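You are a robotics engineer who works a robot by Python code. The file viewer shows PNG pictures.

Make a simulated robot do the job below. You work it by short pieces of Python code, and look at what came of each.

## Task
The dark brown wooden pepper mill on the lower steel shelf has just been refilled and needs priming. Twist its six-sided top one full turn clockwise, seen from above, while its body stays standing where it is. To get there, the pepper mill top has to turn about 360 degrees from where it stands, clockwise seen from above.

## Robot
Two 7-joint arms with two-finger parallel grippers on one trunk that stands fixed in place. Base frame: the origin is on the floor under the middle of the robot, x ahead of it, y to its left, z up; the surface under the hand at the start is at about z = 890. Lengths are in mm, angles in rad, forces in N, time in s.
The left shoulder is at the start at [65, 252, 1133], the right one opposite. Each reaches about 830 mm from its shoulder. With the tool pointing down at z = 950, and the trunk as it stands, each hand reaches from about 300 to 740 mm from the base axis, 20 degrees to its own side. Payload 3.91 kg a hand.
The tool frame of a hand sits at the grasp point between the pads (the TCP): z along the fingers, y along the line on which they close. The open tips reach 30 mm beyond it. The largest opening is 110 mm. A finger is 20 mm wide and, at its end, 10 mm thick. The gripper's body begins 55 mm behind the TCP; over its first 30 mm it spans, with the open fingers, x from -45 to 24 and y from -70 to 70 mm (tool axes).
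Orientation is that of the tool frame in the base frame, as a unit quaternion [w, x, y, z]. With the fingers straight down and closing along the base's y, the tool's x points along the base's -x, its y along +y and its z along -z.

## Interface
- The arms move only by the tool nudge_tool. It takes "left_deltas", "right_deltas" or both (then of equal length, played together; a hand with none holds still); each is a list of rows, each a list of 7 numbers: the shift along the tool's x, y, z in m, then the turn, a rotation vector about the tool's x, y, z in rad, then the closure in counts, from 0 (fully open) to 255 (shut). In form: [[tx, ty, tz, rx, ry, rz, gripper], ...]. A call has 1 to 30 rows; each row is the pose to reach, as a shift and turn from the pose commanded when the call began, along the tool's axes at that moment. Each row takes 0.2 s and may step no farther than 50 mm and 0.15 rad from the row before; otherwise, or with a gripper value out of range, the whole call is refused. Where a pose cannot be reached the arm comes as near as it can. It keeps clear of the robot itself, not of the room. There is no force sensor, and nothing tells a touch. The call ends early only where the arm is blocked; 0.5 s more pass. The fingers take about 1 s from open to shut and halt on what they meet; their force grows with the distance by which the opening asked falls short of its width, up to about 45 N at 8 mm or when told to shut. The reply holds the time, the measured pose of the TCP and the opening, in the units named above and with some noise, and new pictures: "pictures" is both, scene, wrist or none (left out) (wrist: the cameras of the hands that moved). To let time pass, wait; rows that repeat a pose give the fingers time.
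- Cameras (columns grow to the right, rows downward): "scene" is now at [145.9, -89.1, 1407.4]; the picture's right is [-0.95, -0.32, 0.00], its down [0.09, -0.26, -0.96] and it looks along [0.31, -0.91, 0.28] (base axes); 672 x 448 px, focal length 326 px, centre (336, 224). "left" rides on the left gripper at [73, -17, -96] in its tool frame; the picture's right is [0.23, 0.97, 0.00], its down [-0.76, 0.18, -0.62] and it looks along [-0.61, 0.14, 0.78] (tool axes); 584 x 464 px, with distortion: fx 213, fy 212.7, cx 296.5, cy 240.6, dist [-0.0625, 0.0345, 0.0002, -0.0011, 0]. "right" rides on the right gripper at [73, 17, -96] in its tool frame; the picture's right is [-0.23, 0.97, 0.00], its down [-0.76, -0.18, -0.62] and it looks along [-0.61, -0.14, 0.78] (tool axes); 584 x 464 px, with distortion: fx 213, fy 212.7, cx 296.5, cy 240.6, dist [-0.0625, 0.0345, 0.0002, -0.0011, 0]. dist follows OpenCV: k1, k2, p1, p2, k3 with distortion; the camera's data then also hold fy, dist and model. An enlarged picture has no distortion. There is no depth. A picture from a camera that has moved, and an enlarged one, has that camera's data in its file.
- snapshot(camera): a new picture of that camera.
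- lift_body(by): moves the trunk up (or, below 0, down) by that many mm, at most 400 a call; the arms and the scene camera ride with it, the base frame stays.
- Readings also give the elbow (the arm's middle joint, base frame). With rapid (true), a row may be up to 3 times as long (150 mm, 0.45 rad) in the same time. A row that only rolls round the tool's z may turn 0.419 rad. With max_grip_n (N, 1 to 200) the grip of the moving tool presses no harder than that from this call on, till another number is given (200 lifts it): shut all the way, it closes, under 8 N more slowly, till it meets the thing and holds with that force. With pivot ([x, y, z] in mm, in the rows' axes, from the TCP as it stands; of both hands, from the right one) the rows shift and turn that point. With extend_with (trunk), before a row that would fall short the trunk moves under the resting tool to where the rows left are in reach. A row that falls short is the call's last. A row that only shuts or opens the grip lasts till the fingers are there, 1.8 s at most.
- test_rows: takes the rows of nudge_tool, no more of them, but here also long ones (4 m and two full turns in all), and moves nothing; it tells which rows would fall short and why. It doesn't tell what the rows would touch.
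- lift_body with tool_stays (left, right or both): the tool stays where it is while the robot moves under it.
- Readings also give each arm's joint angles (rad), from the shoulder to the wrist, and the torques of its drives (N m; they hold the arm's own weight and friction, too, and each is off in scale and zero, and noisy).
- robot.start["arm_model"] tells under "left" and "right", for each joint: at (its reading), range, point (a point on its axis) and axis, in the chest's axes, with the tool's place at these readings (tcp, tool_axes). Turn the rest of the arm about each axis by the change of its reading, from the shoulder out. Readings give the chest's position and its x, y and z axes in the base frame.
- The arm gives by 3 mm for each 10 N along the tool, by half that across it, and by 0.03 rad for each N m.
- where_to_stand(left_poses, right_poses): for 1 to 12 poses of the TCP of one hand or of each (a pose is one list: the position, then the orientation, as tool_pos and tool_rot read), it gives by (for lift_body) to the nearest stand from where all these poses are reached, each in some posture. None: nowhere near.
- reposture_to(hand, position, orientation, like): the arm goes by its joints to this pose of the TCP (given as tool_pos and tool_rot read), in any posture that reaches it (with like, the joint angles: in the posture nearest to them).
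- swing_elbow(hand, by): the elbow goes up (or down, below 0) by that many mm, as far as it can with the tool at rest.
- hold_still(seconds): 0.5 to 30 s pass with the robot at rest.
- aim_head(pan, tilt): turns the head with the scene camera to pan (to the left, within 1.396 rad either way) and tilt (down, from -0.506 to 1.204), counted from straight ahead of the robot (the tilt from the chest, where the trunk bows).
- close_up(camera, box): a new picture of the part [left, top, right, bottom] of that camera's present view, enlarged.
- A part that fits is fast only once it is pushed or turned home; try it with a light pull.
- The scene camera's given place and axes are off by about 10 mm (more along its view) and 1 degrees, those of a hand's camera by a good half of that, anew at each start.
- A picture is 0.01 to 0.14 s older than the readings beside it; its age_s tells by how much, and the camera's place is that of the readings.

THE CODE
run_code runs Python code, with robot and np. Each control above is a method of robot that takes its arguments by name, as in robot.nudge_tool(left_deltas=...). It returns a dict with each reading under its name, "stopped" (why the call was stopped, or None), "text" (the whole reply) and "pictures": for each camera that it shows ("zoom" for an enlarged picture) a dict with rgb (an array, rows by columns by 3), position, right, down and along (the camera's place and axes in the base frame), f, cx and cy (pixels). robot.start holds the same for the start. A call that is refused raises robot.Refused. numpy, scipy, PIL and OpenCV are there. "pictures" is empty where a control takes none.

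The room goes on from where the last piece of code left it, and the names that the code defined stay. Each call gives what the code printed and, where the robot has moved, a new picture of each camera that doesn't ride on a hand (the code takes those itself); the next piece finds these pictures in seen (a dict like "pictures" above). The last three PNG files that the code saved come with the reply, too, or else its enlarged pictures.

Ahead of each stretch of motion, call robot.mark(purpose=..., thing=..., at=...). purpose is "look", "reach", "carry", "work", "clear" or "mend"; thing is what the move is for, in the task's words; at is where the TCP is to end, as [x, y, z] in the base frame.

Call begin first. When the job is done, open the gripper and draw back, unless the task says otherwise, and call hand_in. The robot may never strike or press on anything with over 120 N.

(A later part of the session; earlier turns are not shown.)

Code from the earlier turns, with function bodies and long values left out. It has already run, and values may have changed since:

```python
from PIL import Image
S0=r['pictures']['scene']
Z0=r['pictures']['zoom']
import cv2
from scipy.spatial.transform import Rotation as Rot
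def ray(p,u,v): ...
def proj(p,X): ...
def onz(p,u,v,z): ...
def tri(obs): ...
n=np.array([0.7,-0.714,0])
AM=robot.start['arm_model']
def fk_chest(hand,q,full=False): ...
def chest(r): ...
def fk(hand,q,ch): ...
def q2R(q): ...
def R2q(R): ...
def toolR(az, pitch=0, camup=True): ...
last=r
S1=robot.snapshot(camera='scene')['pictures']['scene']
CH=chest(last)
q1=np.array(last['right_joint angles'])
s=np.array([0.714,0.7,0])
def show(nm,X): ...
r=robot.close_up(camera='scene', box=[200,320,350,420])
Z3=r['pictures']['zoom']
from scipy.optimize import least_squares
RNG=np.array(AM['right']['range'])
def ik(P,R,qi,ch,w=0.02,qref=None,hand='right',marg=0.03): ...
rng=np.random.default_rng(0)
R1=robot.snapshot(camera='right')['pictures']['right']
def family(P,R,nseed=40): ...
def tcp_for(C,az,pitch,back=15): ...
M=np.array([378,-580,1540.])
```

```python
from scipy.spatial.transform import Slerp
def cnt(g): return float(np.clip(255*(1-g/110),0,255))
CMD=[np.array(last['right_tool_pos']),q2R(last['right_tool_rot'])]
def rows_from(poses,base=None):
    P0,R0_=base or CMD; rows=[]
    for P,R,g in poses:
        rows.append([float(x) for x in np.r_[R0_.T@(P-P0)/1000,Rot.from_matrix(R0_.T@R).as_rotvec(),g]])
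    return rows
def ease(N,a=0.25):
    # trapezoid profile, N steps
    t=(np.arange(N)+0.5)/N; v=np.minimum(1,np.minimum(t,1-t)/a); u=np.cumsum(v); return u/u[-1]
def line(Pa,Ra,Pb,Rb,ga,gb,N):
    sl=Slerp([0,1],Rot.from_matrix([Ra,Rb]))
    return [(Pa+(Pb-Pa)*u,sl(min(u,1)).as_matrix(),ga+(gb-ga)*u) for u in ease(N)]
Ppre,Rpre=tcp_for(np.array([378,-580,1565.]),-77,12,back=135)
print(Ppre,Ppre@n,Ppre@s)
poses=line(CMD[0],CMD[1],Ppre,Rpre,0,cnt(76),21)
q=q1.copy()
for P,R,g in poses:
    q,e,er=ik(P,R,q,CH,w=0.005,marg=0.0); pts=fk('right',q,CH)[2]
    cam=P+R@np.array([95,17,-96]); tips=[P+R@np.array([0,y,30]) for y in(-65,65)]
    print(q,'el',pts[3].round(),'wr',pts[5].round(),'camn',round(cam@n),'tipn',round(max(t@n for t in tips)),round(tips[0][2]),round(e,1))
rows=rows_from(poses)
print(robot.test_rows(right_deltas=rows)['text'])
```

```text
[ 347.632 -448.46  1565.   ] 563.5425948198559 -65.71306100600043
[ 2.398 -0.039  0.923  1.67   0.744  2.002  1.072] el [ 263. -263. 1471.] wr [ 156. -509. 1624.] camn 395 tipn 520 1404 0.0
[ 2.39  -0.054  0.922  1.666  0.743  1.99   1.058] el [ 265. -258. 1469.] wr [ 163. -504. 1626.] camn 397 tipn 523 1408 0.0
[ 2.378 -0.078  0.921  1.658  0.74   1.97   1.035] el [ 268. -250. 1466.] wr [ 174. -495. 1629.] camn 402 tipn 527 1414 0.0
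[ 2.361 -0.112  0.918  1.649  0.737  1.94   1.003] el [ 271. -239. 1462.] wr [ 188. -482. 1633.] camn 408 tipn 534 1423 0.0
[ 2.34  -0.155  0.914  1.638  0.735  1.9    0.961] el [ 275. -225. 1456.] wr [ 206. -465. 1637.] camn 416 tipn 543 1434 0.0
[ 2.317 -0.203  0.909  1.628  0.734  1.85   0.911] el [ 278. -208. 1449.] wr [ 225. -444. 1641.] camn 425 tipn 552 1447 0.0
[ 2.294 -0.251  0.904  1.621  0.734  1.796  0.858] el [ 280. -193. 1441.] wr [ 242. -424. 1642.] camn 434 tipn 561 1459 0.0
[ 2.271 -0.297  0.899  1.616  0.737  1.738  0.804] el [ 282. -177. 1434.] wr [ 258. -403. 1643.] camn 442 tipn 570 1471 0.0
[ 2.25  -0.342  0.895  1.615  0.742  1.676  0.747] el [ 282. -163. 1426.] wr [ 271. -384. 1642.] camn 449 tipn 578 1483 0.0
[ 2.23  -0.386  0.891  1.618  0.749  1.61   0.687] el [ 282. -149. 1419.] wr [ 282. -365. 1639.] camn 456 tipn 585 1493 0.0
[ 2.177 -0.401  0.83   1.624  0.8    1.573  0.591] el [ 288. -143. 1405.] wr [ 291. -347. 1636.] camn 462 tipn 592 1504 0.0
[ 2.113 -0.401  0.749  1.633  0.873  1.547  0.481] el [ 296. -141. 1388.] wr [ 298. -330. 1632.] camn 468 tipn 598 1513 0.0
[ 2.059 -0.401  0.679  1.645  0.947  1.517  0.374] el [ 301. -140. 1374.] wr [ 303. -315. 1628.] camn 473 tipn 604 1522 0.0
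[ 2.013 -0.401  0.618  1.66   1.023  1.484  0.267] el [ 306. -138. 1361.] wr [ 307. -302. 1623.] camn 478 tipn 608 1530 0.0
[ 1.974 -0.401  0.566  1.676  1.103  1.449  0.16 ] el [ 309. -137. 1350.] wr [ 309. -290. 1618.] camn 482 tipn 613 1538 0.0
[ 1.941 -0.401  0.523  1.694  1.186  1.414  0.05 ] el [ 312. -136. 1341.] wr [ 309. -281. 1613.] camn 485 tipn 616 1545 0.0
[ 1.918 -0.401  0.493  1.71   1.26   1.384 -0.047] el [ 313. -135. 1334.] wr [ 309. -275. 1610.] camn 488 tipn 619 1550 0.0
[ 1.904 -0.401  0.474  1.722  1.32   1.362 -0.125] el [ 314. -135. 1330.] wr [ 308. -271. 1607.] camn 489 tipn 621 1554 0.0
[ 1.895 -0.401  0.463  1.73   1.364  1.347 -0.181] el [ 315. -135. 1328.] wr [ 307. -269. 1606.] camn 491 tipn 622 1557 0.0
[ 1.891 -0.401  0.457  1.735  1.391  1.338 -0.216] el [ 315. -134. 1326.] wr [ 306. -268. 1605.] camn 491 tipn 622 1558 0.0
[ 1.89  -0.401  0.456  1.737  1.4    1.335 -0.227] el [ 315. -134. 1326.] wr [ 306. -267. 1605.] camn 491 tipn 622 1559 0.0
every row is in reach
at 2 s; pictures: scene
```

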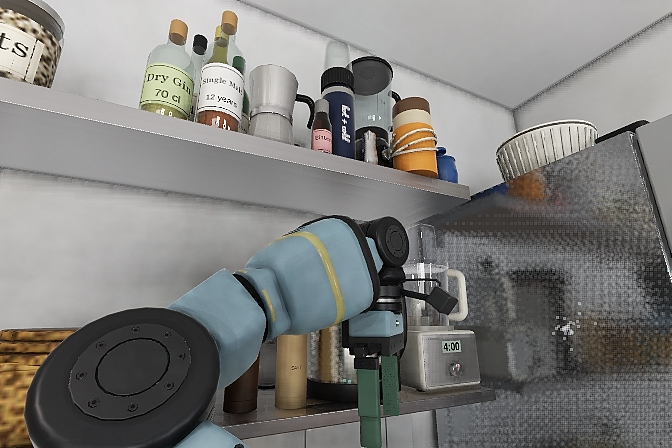

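```python
def go(poses,pictures='wrist',**kw):
    global CMD,last,CH
    r=robot.nudge_tool(right_deltas=rows_from(poses),pictures=pictures,**kw)
    last=r; CH=chest(r)
    Pm,Rm=np.array(r['right_tool_pos']),q2R(r['right_tool_rot'])
    if r['stopped'] is None: CMD=[poses[-1][0].copy(),poses[-1][1].copy()]
    print('stopped',r['stopped'],'t',r['t'],'pos',Pm,'err',Pm-poses[-1][0],'roterr',Rot.from_matrix(Rm@poses[-1][1].T).as_rotvec(),'gap',r['right_finger_gap'])
    print('az',np.degrees(np.arctan2(Rm[1,2],Rm[0,2])).round(2),'q',r['right_joint angles'],'tq',r['right_joint torques'],'elbow',r['right_elbow'],'chest',r['chest position'])
    return r
robot.mark(purpose='reach',thing='pepper mill top',at=[float(x) for x in Ppre.round()])
r=go(poses); print(r['text'])
R2=robot.snapshot(camera='right')['pictures']['right']
Image.fromarray(R2['rgb']).resize((1168,928),Image.LANCZOS).save('r2.png')
S2=robot.snapshot(camera='scene')['pictures']['scene']
Z4=robot.close_up(camera='scene', box=[150,270,375,420])['pictures']['zoom']
Image.fromarray(Z4['rgb']).save('z4.png')
```

```text
stopped None t 7.3 pos [ 344.5 -449.3 1568.6] err [-3.132 -0.84   3.6  ] roterr [ 0.008 -0.004 -0.003] gap 75.7
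az -77.08 q [1.815, -0.208, 0.248, 1.728, 1.569, 1.559, -0.239] tq [17.8, -0.05, -2.65, -0.74, 0.22, -1.12, 0.03] elbow [332.1, -192.6, 1310.7] chest [-10.0, 0.1, 1256.6]
t: 7.3
left_tool_pos: [485.4, 253.1, 1422.9]
left_tool_rot: [0.001, 0.0, 1.0, -0.001]
left_finger_gap: 110.0
left_joint angles: [2.505, 0.442, -1.869, 0.955, -1.018, 2.014, -2.608]
left_joint torques: [22.89, -1.83, 3.23, -4.43, -0.03, -0.12, 0.21]
left_elbow: [239.6, 368.1, 1468.4]
right_tool_pos: [344.5, -449.3, 1568.6]
right_tool_rot: [0.389, 0.608, -0.487, 0.491]
right_finger_gap: 75.7
right_joint angles: [1.815, -0.208, 0.248, 1.728, 1.569, 1.559, -0.239]
right_joint torques: [17.8, -0.05, -2.65, -0.74, 0.22, -1.12, 0.03]
right_elbow: [332.1, -192.6, 1310.7]
right joints allow a turn about the tool's z of: [3.142, -2.793]
trunk travel left (down, up): [-506.0, 8.0]
chest position: [-10.0, 0.1, 1256.6]
chest axes: [[0.9879, 0.0, -0.1553], [0.0, 1.0, 0.0], [0.1553, 0.0, 0.9879]]
head pan, tilt: [-1.244, -0.281]
at 7 s; pictures: scene, r2.png, z4.png
```

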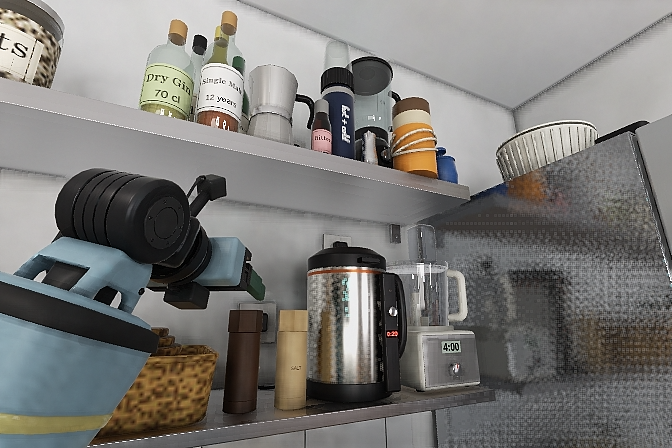

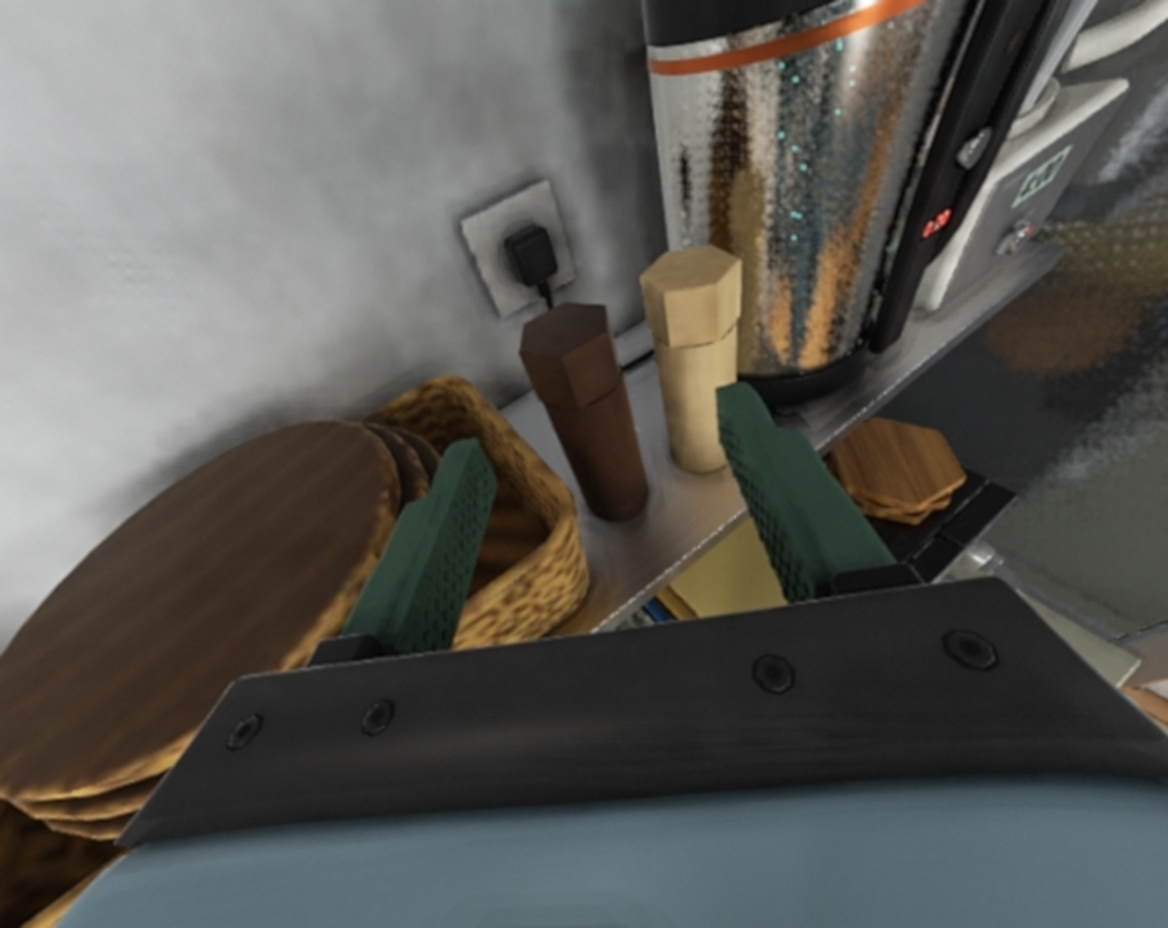

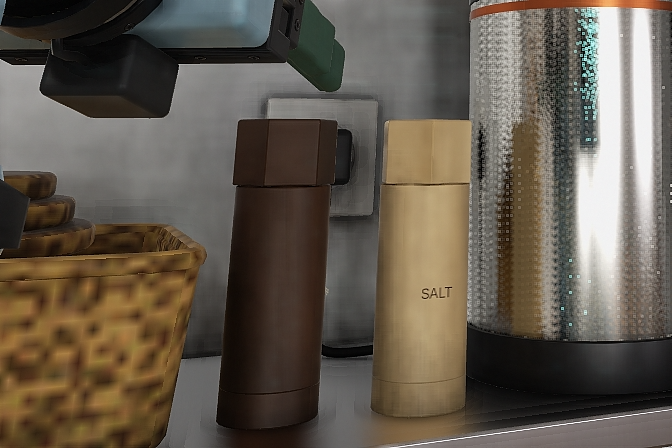

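```python
ZR2=robot.close_up(camera='right', box=[250,110,390,220])['pictures']['zoom']
ZS2=robot.close_up(camera='scene', box=[210,280,322,355])['pictures']['zoom']
ZS2b=robot.close_up(camera='scene', box=[190,345,302,420])['pictures']['zoom']
def save(p,nm,k=2,gam=1.0):
    a=(255*(p['rgb']/255.)**gam).astype(np.uint8)
    Image.fromarray(a).resize((a.shape[1]*k,a.shape[0]*k),Image.LANCZOS).save(nm)
save(ZR2,'a.png',2,0.7);save(ZS2,'b.png',2,0.7);save(ZS2b,'c.png',2,0.6)
for p in (ZR2,ZS2,ZS2b): print(p['rgb'].shape,{k:v for k,v in p.items() if k!='rgb'})
```

```text
(462, 584, 3) {'position': array([ 311.1, -378. , 1659.7]), 'right': array([-0.959, -0.169, -0.228]), 'down': array([ 0.004,  0.794, -0.608]), 'along': array([ 0.284, -0.584, -0.76 ]), 'f': 865.5, 'cx': 192.7, 'cy': 545.9, 'age_s': 0.12}
(448, 672, 3) {'position': array([  50.2,  -89.1, 1538.4]), 'right': array([-0.947, -0.32 , -0.   ]), 'down': array([ 0.089, -0.262, -0.961]), 'along': array([ 0.307, -0.91 ,  0.277]), 'f': 1946.1, 'cx': 754.1, 'cy': -334.5, 'age_s': 0.098}
(448, 672, 3) {'position': array([  50.2,  -89.1, 1538.4]), 'right': array([-0.947, -0.32 , -0.   ]), 'down': array([ 0.089, -0.262, -0.961]), 'along': array([ 0.307, -0.91 ,  0.277]), 'f': 1946.1, 'cx': 873.6, 'cy': -722.8, 'age_s': 0.098}
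at 7 s; pictures: a.png, b.png, c.png
```

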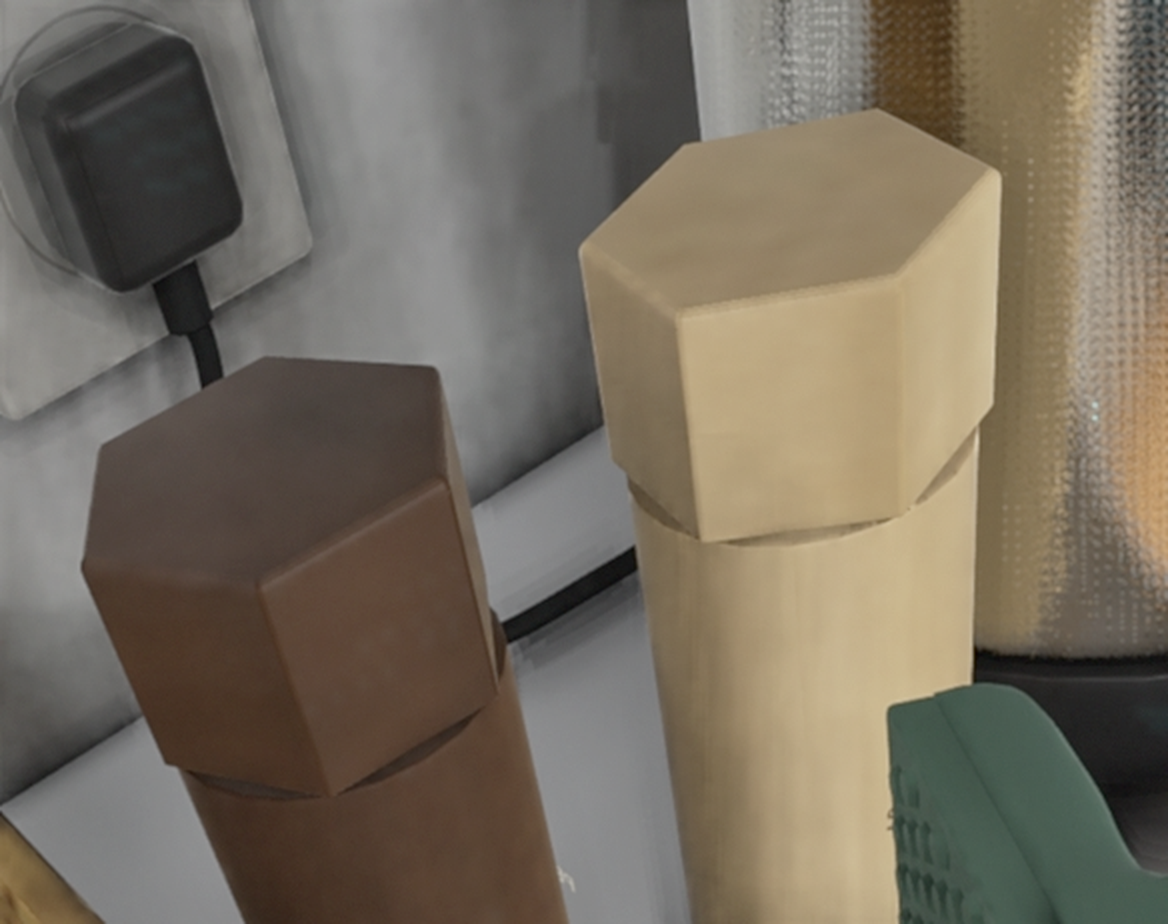

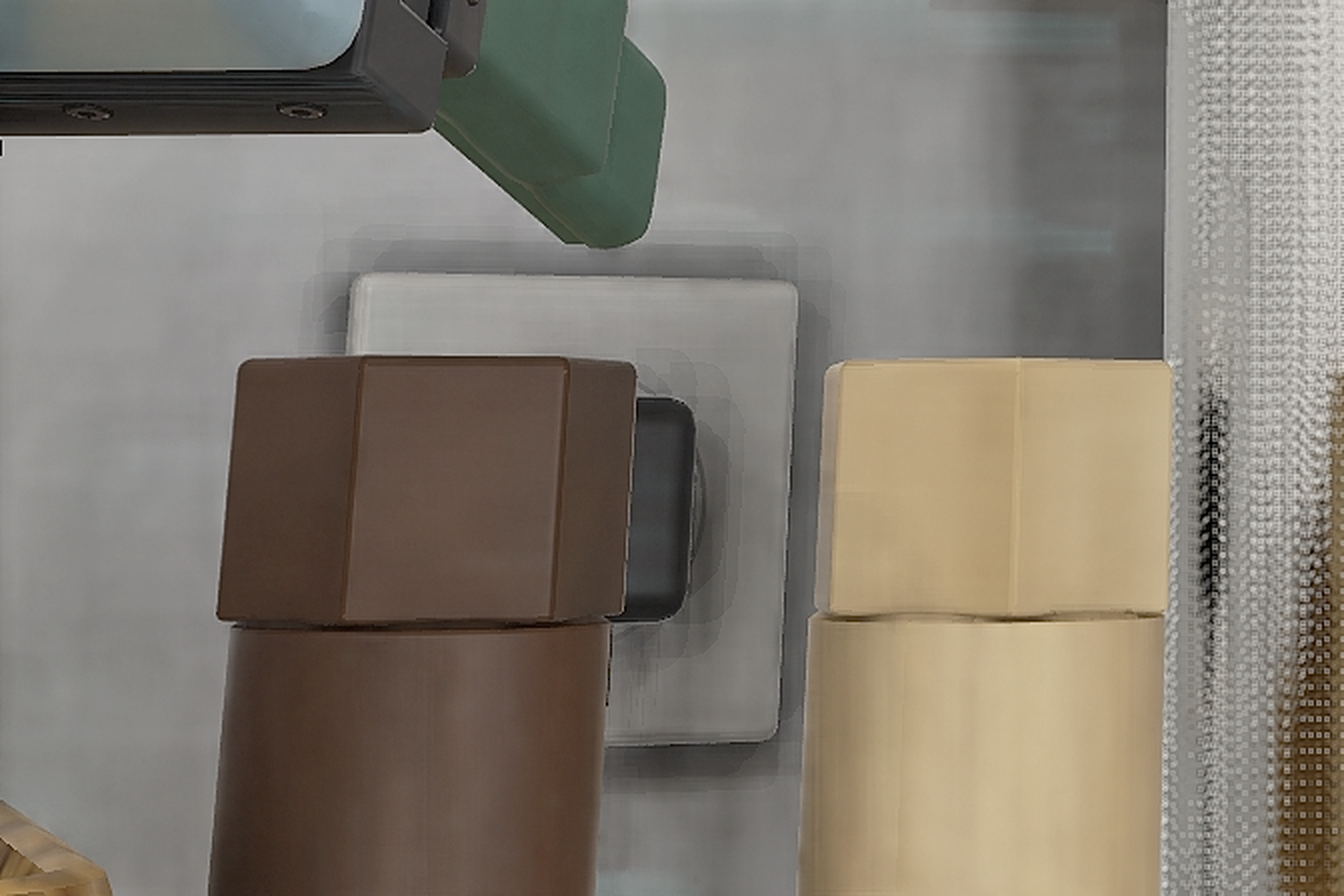

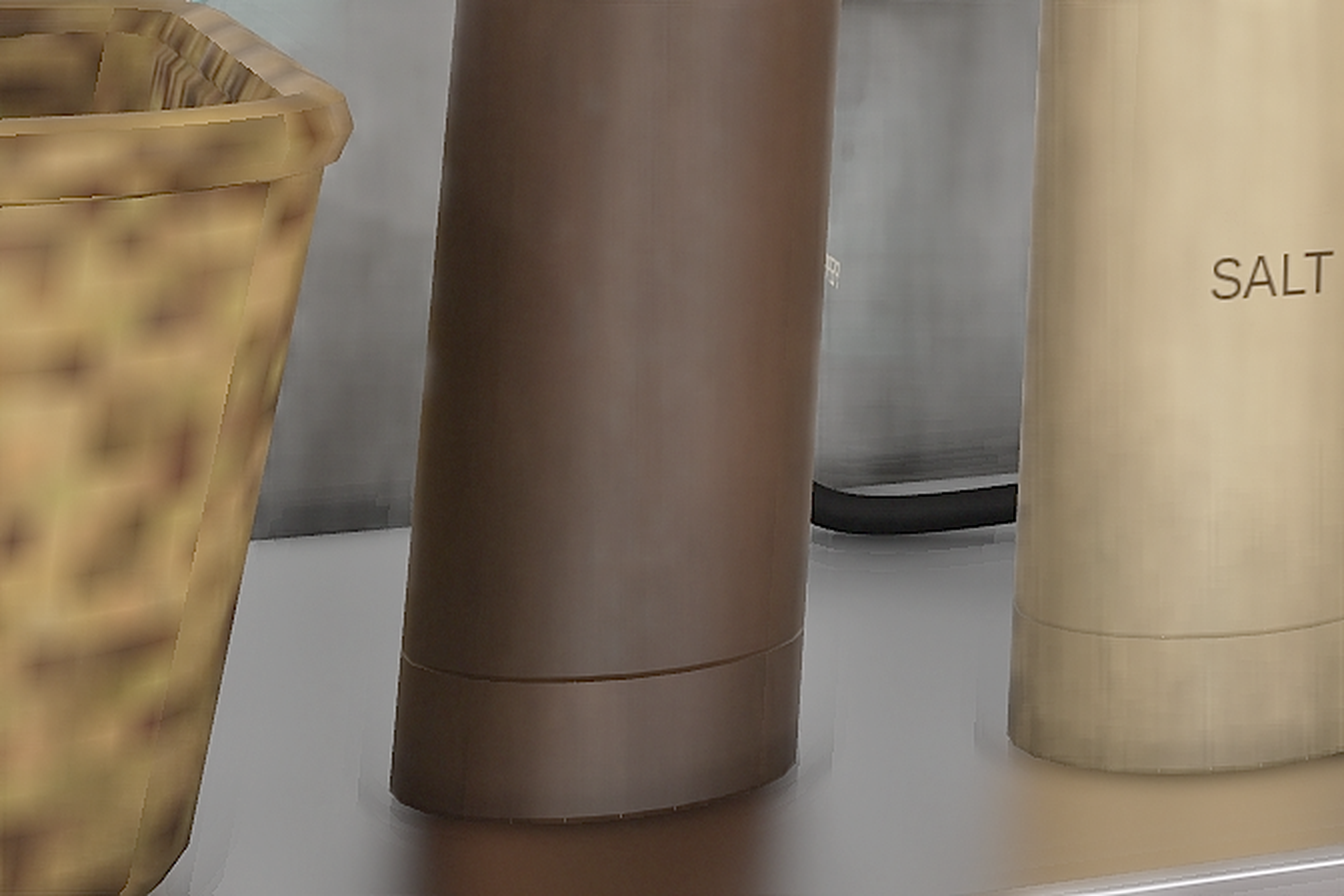

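```python
def h(uv): return np.array(uv,float)/2-0.25
TOOL2=(np.array(last['right_tool_pos']),q2R(last['right_tool_rot']))
# index k: corner angle = phi + 60k (counter-clockwise from above); A=0,B=1,C=2,D=3,E=4,F=5
obs=[]
for k,uv in enumerate([(260,588),(446,479),(438,366),(266,356),(102,446),(81,568)]): obs.append(('r',ZR2,0,k,1,h(uv)))
for k,uv in [(0,(333,796)),(1,(498,692)),(5,(167,765))]: obs.append(('r',ZR2,0,k,0,h(uv)))
for k,uv in enumerate([(680,315),(897,277),(1001,174),(878,108),(686,144),(580,249)]): obs.append(('r',ZR2,1,k,1,h(uv)))
for k,uv in [(0,(700,542)),(1,(903,514)),(2,(993,408)),(5,(612,462))]: obs.append(('r',ZR2,1,k,0,h(uv)))
for k,a,b in [(5,(238,360),(216,618)),(0,(362,356),(344,621)),(1,(568,358),(553,620)),(2,(636,363),(623,616))]:
    obs+= [('s',ZS2,0,k,1,h(a)),('s',ZS2,0,k,0,h(b))]
for k,a,b in [(5,(826,364),(816,610)),(0,(842,361),(831,613)),(1,(1019,358),(1012,616)),(2,(1172,362),(1167,612))]:
    obs+= [('s',ZS2,1,k,1,h(a)),('s',ZS2,1,k,0,h(b))]
for k,t,uv in [(5,1,(250,181)),(0,1,(323,164)),(1,1,(416,174)),(2,1,(436,200)),(5,0,(246,301))]: obs.append(('s',Z0,0,k,t,np.array(uv,float)))
def adj(p,e):
    B=np.stack([p['right'],p['down'],p['along']],1).astype(float)
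    B2=B@Rot.from_rotvec(e[3:]).as_matrix()
    q=dict(p); q['position']=np.array(p['position'])+B@e[:3]; q['right'],q['down'],q['along']=B2.T
    return q
def corner(x,m,k,t):
    cx,cy,ph=x[3*m:3*m+3]; a=np.radians(ph+60*k)
    return np.array([cx+x[6]*np.cos(a),cy+x[6]*np.sin(a),x[7]-(0 if t else x[8])])
def res(x):
    E={'r':x[9:15],'s':x[15:21]}; o=[]
    for c,p,m,k,t,uv in obs: o+=list((proj(adj(p,E[c]),corner(x,m,k,t))[0]-uv)/1.5)
    return np.r_[o,x[9:12]/3.5,x[12:15]/0.006,x[15:18]/7,x[18:21]/0.012]
x0=np.r_[378,-580,103,315,-628,80,28,1555,35,np.zeros(12)]
so=least_squares(res,x0,x_scale=np.r_[np.ones(12),[.002]*3,np.ones(3),[.002]*3]); XF=so.x
print(XF,np.sqrt(np.mean(so.fun**2)))
print('sd',np.sqrt(np.diag(np.linalg.inv(so.jac.T@so.jac)))[:9])
print('dist',np.linalg.norm(XF[:2]-XF[3:5]),'dir',np.degrees(np.arctan2(*(XF[3:5]-XF[:2])[::-1])))
ZF1=robot.close_up(camera='right', box=[180,195,290,282])['pictures']['zoom']
ZF2=robot.close_up(camera='right', box=[335,175,445,262])['pictures']['zoom']
for p,nm in ((ZF1,'a.png'),(ZF2,'b.png')):
    print([ (x,y,(proj(p,TOOL2[0]+TOOL2[1]@np.array([x,y,30]))[0]*2).round()) for x in (-10,10) for y in (-37.9,37.9)])
    save(p,nm,2,0.7)
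```

```text
[ 390.642 -577.346  101.825  325.2   -624.444   62.953   27.937 1543.274   34.702    1.223   -3.312   -0.871    0.002   -0.006    0.003   -8.413    7.282
   -9.363    0.003   -0.007    0.004] 0.6522608416589148
sd [3.375 3.273 0.393 3.44  3.286 0.416 0.107 3.297 0.171]
dist 80.62808543657242 dir -144.258369263479
[(-10, -37.9, array([752., 407.])), (-10, 37.9, array([1850.,  194.])), (10, -37.9, array([640., 165.])), (10, 37.9, array([1830.,  -88.]))]
[(-10, -37.9, array([-870.,  619.])), (-10, 37.9, array([207., 410.])), (10, -37.9, array([-980.,  381.])), (10, 37.9, array([188., 133.]))]
at 7 s; pictures: a.png, b.png
```

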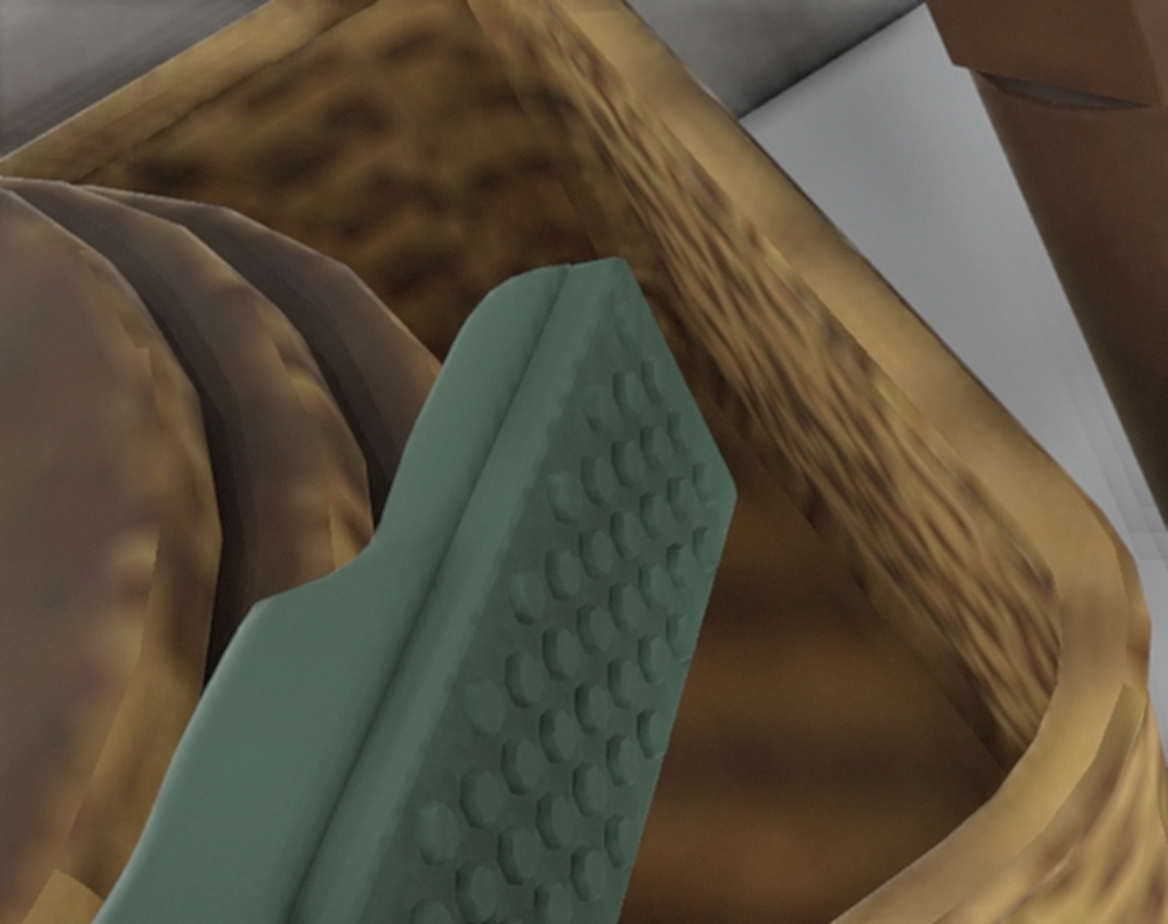

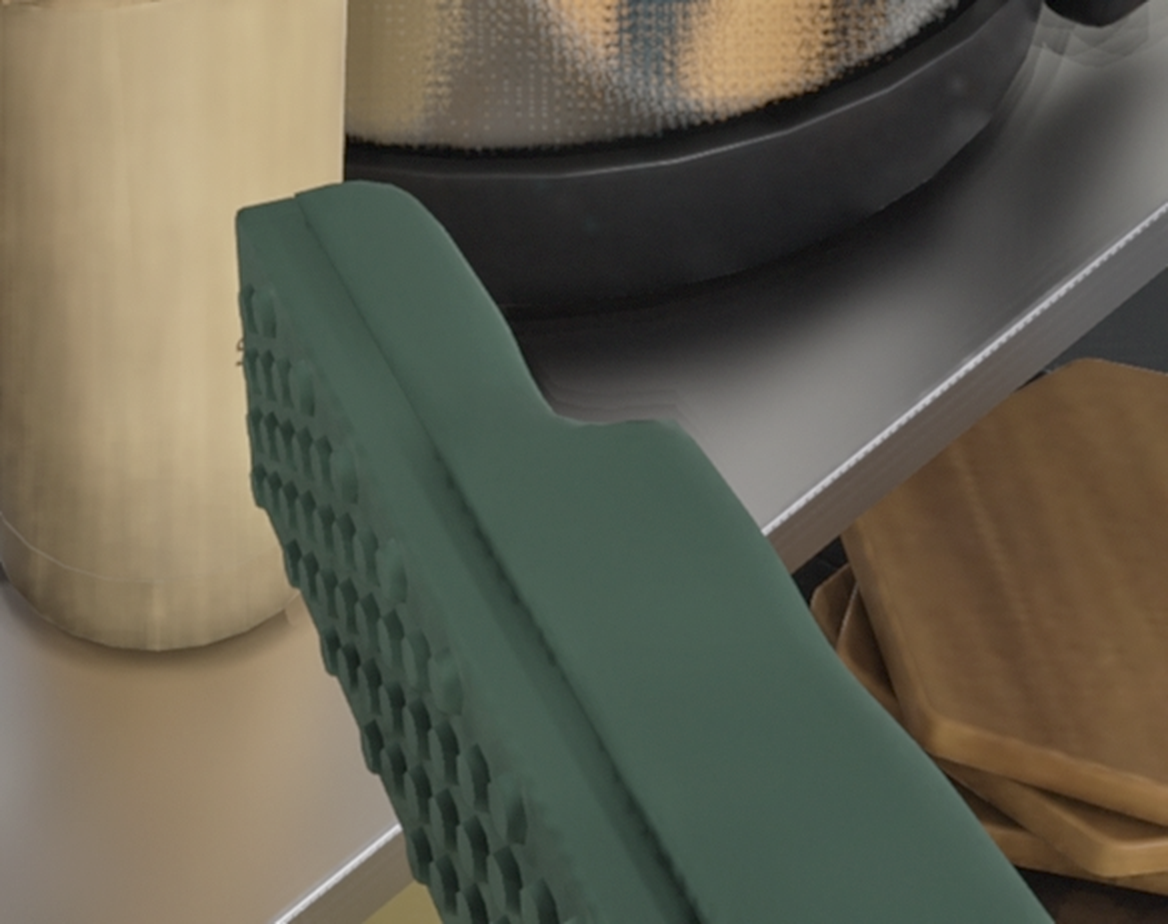

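```python
fobs=[('r',ZF1,(9.7,-38.6,29.7),h((620,257))),('r',ZF1,(-9.7,-38.6,29.7),h((738,497))),('r',ZF2,(9.7,38.6,29.7),h((237,210))),('r',ZF2,(-9.7,38.6,29.7),h((254,500))),('s',ZS2,(-9.7,38.6,29.7),h((565,243)))]
def res2(x):
    E={'r':x[9:15],'s':x[15:21]}; o=[]
    for c,p,X,uv in fobs: o+=list((proj(adj(p,E[c]),TOOL2[0]+TOOL2[1]@np.array(X))[0]-uv)/6)
    return np.r_[res(x),o]
so=least_squares(res2,XF,x_scale=np.r_[np.ones(12),[.002]*3,np.ones(3),[.002]*3]); XF=so.x
print(XF,np.sqrt(np.mean(so.fun**2)),so.fun[-22:])
print('sd',np.sqrt(np.diag(np.linalg.inv(so.jac.T@so.jac)))[:9])
ER,ES=XF[9:15],XF[15:21]
show('pepper',np.r_[XF[:2],XF[7]]);show('salt',np.r_[XF[3:5],XF[7]])
ZB=robot.close_up(camera='scene', box=[130,310,242,385])['pictures']['zoom']; save(ZB,'a.png',2,0.7)
ZB2=robot.close_up(camera='right', box=[0,150,340,420])['pictures']['zoom']; save(ZB2,'b.png',2,0.7)
```

```text
[ 393.236 -581.527  101.868  327.908 -628.772   63.006   27.926 1541.565   34.683    0.055   -5.463    3.964    0.003   -0.006    0.002   -9.566    9.562
   -4.971    0.001   -0.007    0.004] 0.6633571415932815 [ 0.016 -1.561  1.133  0.474 -1.047  0.336 -1.367  1.366 -0.71   0.112 -0.543  0.299  0.644  0.236  0.277 -0.21  -0.393  0.677 -0.313 -0.948 -0.44  -0.398]
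sd [0.742 1.014 0.378 0.852 1.085 0.399 0.105 0.885 0.168]
pepper [ 393.236 -581.527 1541.565] n 690 s -126
salt [ 327.908 -628.772 1541.565] n 678 s -206
at 7 s; pictures: a.png, b.png
```

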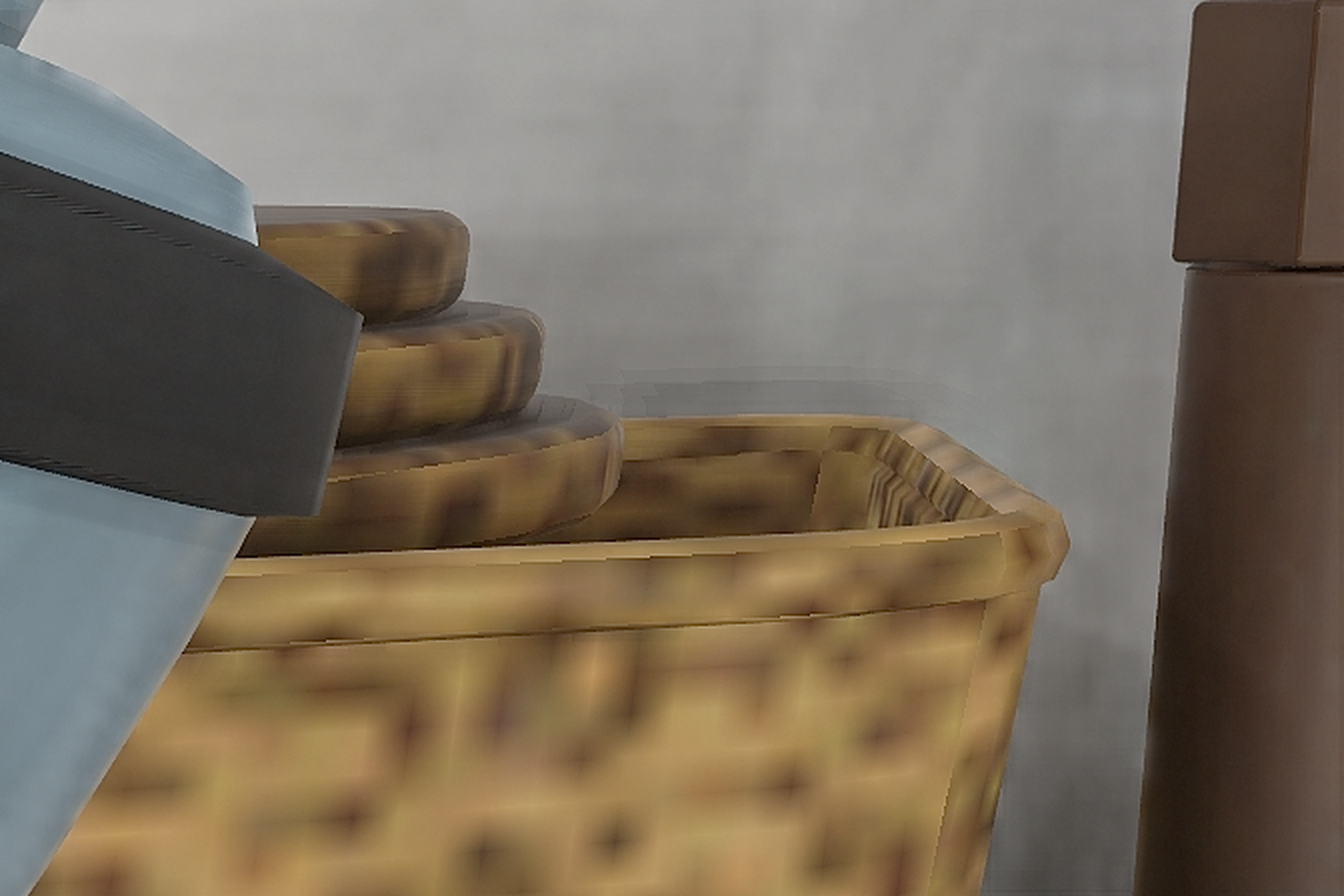

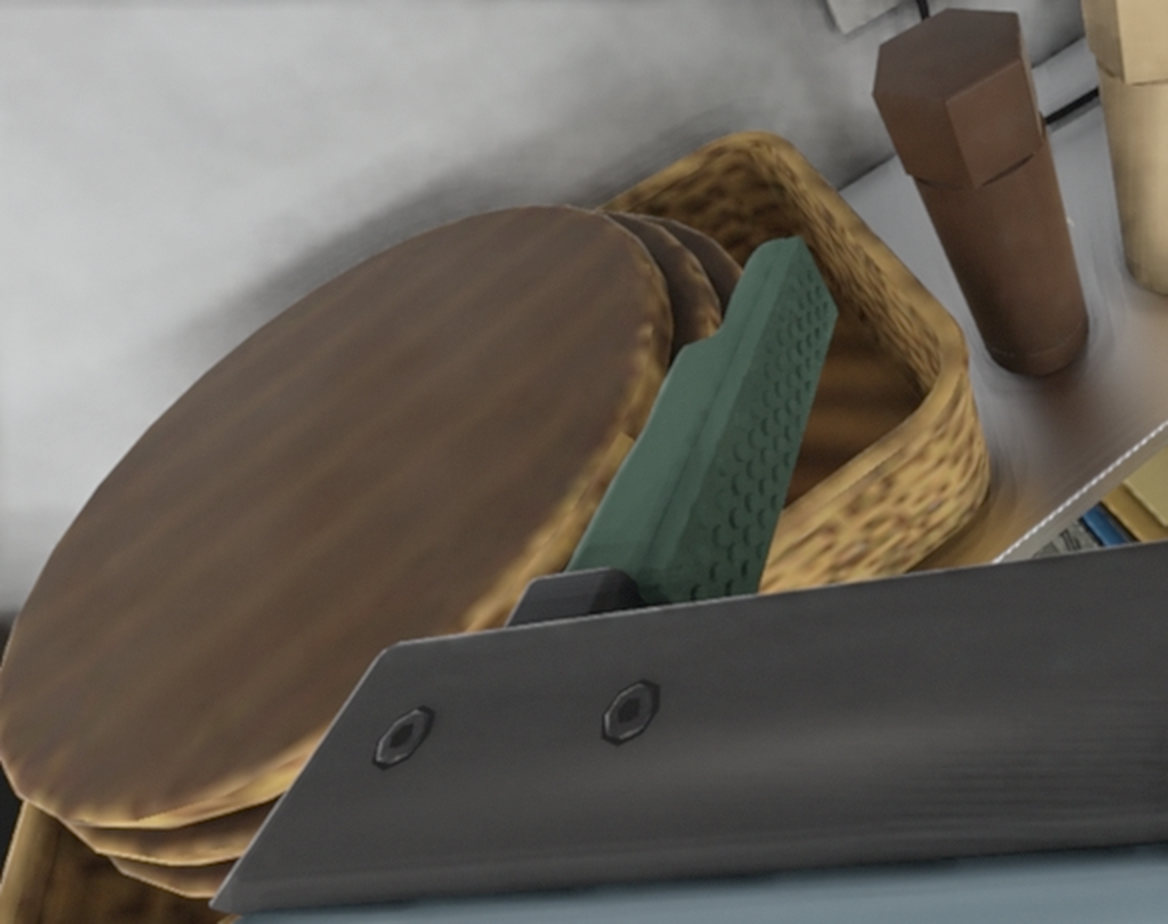

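```python
zb=adj(ZB,ES); zb2=adj(ZB2,ER); r2=adj(R2,ER); s0=adj(S0,ES)
X,e=tri([(zb,*h((1040,515))),(zb2,*h((958,350)))]); show('rim front right',X); print(e)
X,e=tri([(zb,*h((900,420))),(zb2,*h((765,135)))]); show('rim back right',X); print(e)
for z in (1510,1515,1520):
    pts=np.array([onz(zb2,*h(uv),z) for uv in [(600,212),(645,260),(658,330),(630,420),(480,600),(290,755),(130,815),(15,770),(30,600),(150,425),(330,280),(480,215)]])
    sn=np.stack([pts@s,pts@n],1)
    print(z,'s',sn[:,0].min().round(),sn[:,0].max().round(),'n',sn[:,1].min().round(),sn[:,1].max().round(), 'in ZB',(proj(zb,pts)*2).max(0).round(),(proj(zb,pts)*2).min(0).round(),'in S0',(proj(s0,pts)*2).min(0).round())
print(sn.round())
zs=adj(ZS2b,ES)
for z in (1390,1393,1396): show('foot front',onz(zs,*h((570,821)),z))
# hand underside features in scene view
Z4a=adj(Z4,ES)
for X in [(-45,0,-55),(-45,30,-85),(-45,30,-130),(-45,-30,-130),(-24,70,-55)]:
    print(X,proj(Z4a,TOOL2[0]+TOOL2[1]@np.array(X)).round())
ZH=robot.close_up(camera='scene', box=[60,160,300,320])['pictures']['zoom']
im=np.array(Image.fromarray((255*(ZH['rgb']/255.)**0.6).astype(np.uint8)).resize((1344,896),Image.LANCZOS))
zh=adj(ZH,ES)
def drawbox(im,p,T,lo,hi,col):
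    import itertools
    V=np.array(list(itertools.product(*zip(lo,hi))),float); U=(proj(p,T[0]+V@T[1].T)*2+.5).round().astype(int)
    for i in range(8):
        for j in range(i):
            if bin(i^j).count('1')==1: cv2.line(im,tuple(map(int,U[i])),tuple(map(int,U[j])),col,1)
drawbox(im,zh,TOOL2,(-24,-70,-85),(24,70,-55),(255,0,0))
drawbox(im,zh,TOOL2,(-48,-25,-125),(-24,25,-70),(255,255,0))
Image.fromarray(im).save('a.png')
```

```text
rim front right [ 390.824 -508.372 1479.332] n 637 s -77
[array([-4.311,  0.654]), array([ 1.251, -0.823])]
rim back right [ 516.762 -632.865 1478.694] n 814 s -74
[array([-3.23 ,  0.269]), array([ 0.883, -0.495])]
1510 s -7.0 198.0 n 628.0 833.0 in ZB [446. 290.] [-1581.   227.] in S0 [146. 446.]
1515 s -8.0 190.0 n 623.0 822.0 in ZB [461. 239.] [-1498.   193.] in S0 [158. 438.]
1520 s -10.0 182.0 n 619.0 810.0 in ZB [476. 187.] [-1415.   159.] in S0 [171. 429.]
[[ -3. 752.]
 [-10. 711.]
 [ -5. 676.]
 [ 11. 650.]
 [ 56. 625.]
 [100. 619.]
 [136. 631.]
 [169. 664.]
 [182. 725.]
 [159. 780.]
 [ 98. 810.]
 [ 39. 796.]]
foot front [ 379.577 -556.663 1390.   ] n 663 s -119
foot front [ 372.591 -546.376 1393.   ] n 651 s -116
foot front [ 365.604 -536.089 1396.   ] n 639 s -114
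(-45, 0, -55) [[132. 121.]]
(-45, 30, -85) [[173. 100.]]
(-45, 30, -130) [[106.  61.]]
(-45, -30, -130) [[-77.  62.]]
(-24, 70, -55) [[322.  65.]]
at 7 s; pictures: a.png
```

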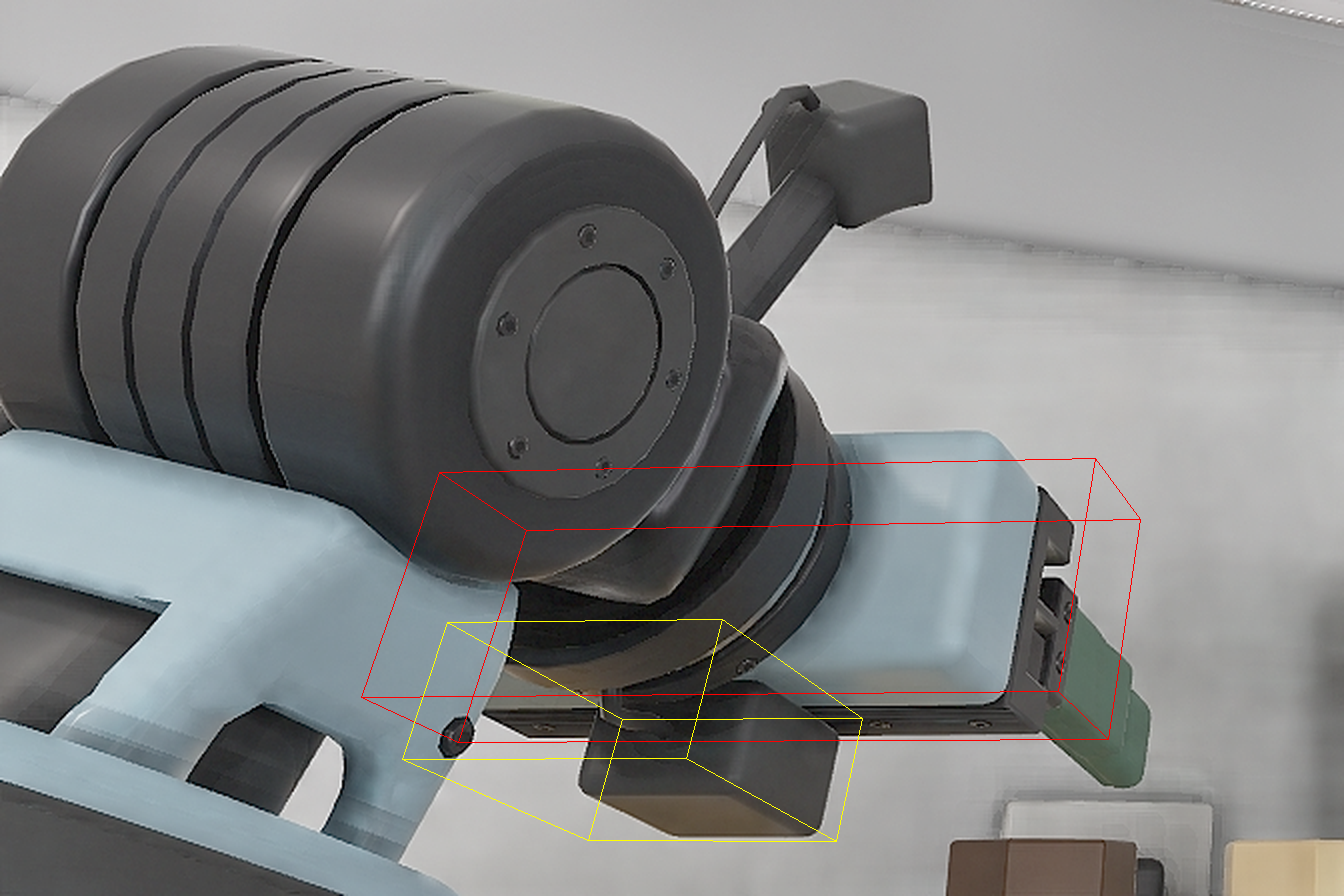

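```python
Pc0=np.array([150.4,-511.4,1435.2]);Rc0=np.diag([-1.,1,-1]); rw=np.array(rows[-1])
Pc=Pc0+Rc0@rw[:3]*1000; Rc=Rc0@Rot.from_rotvec(rw[3:6]).as_matrix()
print('guess of commanded',Pc,TOOL2[0]-Pc,Rot.from_matrix(TOOL2[1]@Rc.T).as_rotvec())
CMD=[TOOL2[0].copy(),TOOL2[1].copy()]
PITCH=16; BACK=12
C=np.array([XF[0],XF[1],1529.])
def grasp(az,C_=None,extra=0):
    R=toolR(az,PITCH,True); return (C if C_ is None else C_)-(BACK+extra)*R[:,2],R
AZ0=XF[2]-180
Pg,Rg=grasp(AZ0); print(Pg,AZ0)
# curved way in: the last 60 mm run along the fingers
Pa,Ra=CMD; ctrl=Pg-70*Rg[:,2]; sl=Slerp([0,1],Rot.from_matrix([Ra,Rg]))
poses=[((1-u)**2*Pa+2*u*(1-u)*ctrl+u*u*Pg,sl(min(1,u*1.6)).as_matrix(),cnt(76-10*min(1,u*2))) for u in ease(10,0.35)]
st=[(*grasp(a),cnt(66)) for a in list(np.linspace(AZ0,-108,6))+list(np.linspace(-100,-48,8))]
t=robot.test_rows(right_deltas=rows_from(poses+st))['text']; print(t)
if 'every row' in t:
    robot.mark(purpose='reach',thing='pepper mill top',at=[float(x) for x in Pg.round()])
    r=go(poses,pictures='none')
    ZR3=robot.close_up(camera='right', box=[200,160,400,319])['pictures']['zoom']; save(ZR3,'a.png',2,0.7)
    ZS3=robot.close_up(camera='scene', box=[170,270,338,382])['pictures']['zoom']; save(ZS3,'b.png',2,0.7)
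```

```text
guess of commanded [ 344.634 -448.692 1568.82 ] [-0.134 -0.608 -0.22 ] [ 0.004  0.002 -0.003]
[ 390.864 -570.238 1532.308] -78.13202874373785
every row is in reach
stopped None t 9.8 pos [ 391.8 -569.7 1531.7] err [ 0.936  0.538 -0.608] roterr [-0.007 -0.002  0.007] gap 66.2
az -77.71 q [1.803, -0.024, 0.456, 1.567, 1.731, 1.407, -0.147] tq [18.33, -0.1, -4.07, 0.31, 0.15, -1.23, -0.01] elbow [341.4, -255.5, 1303.2] chest [-9.9, 0.1, 1256.6]
at 10 s; pictures: scene, a.png, b.png
```

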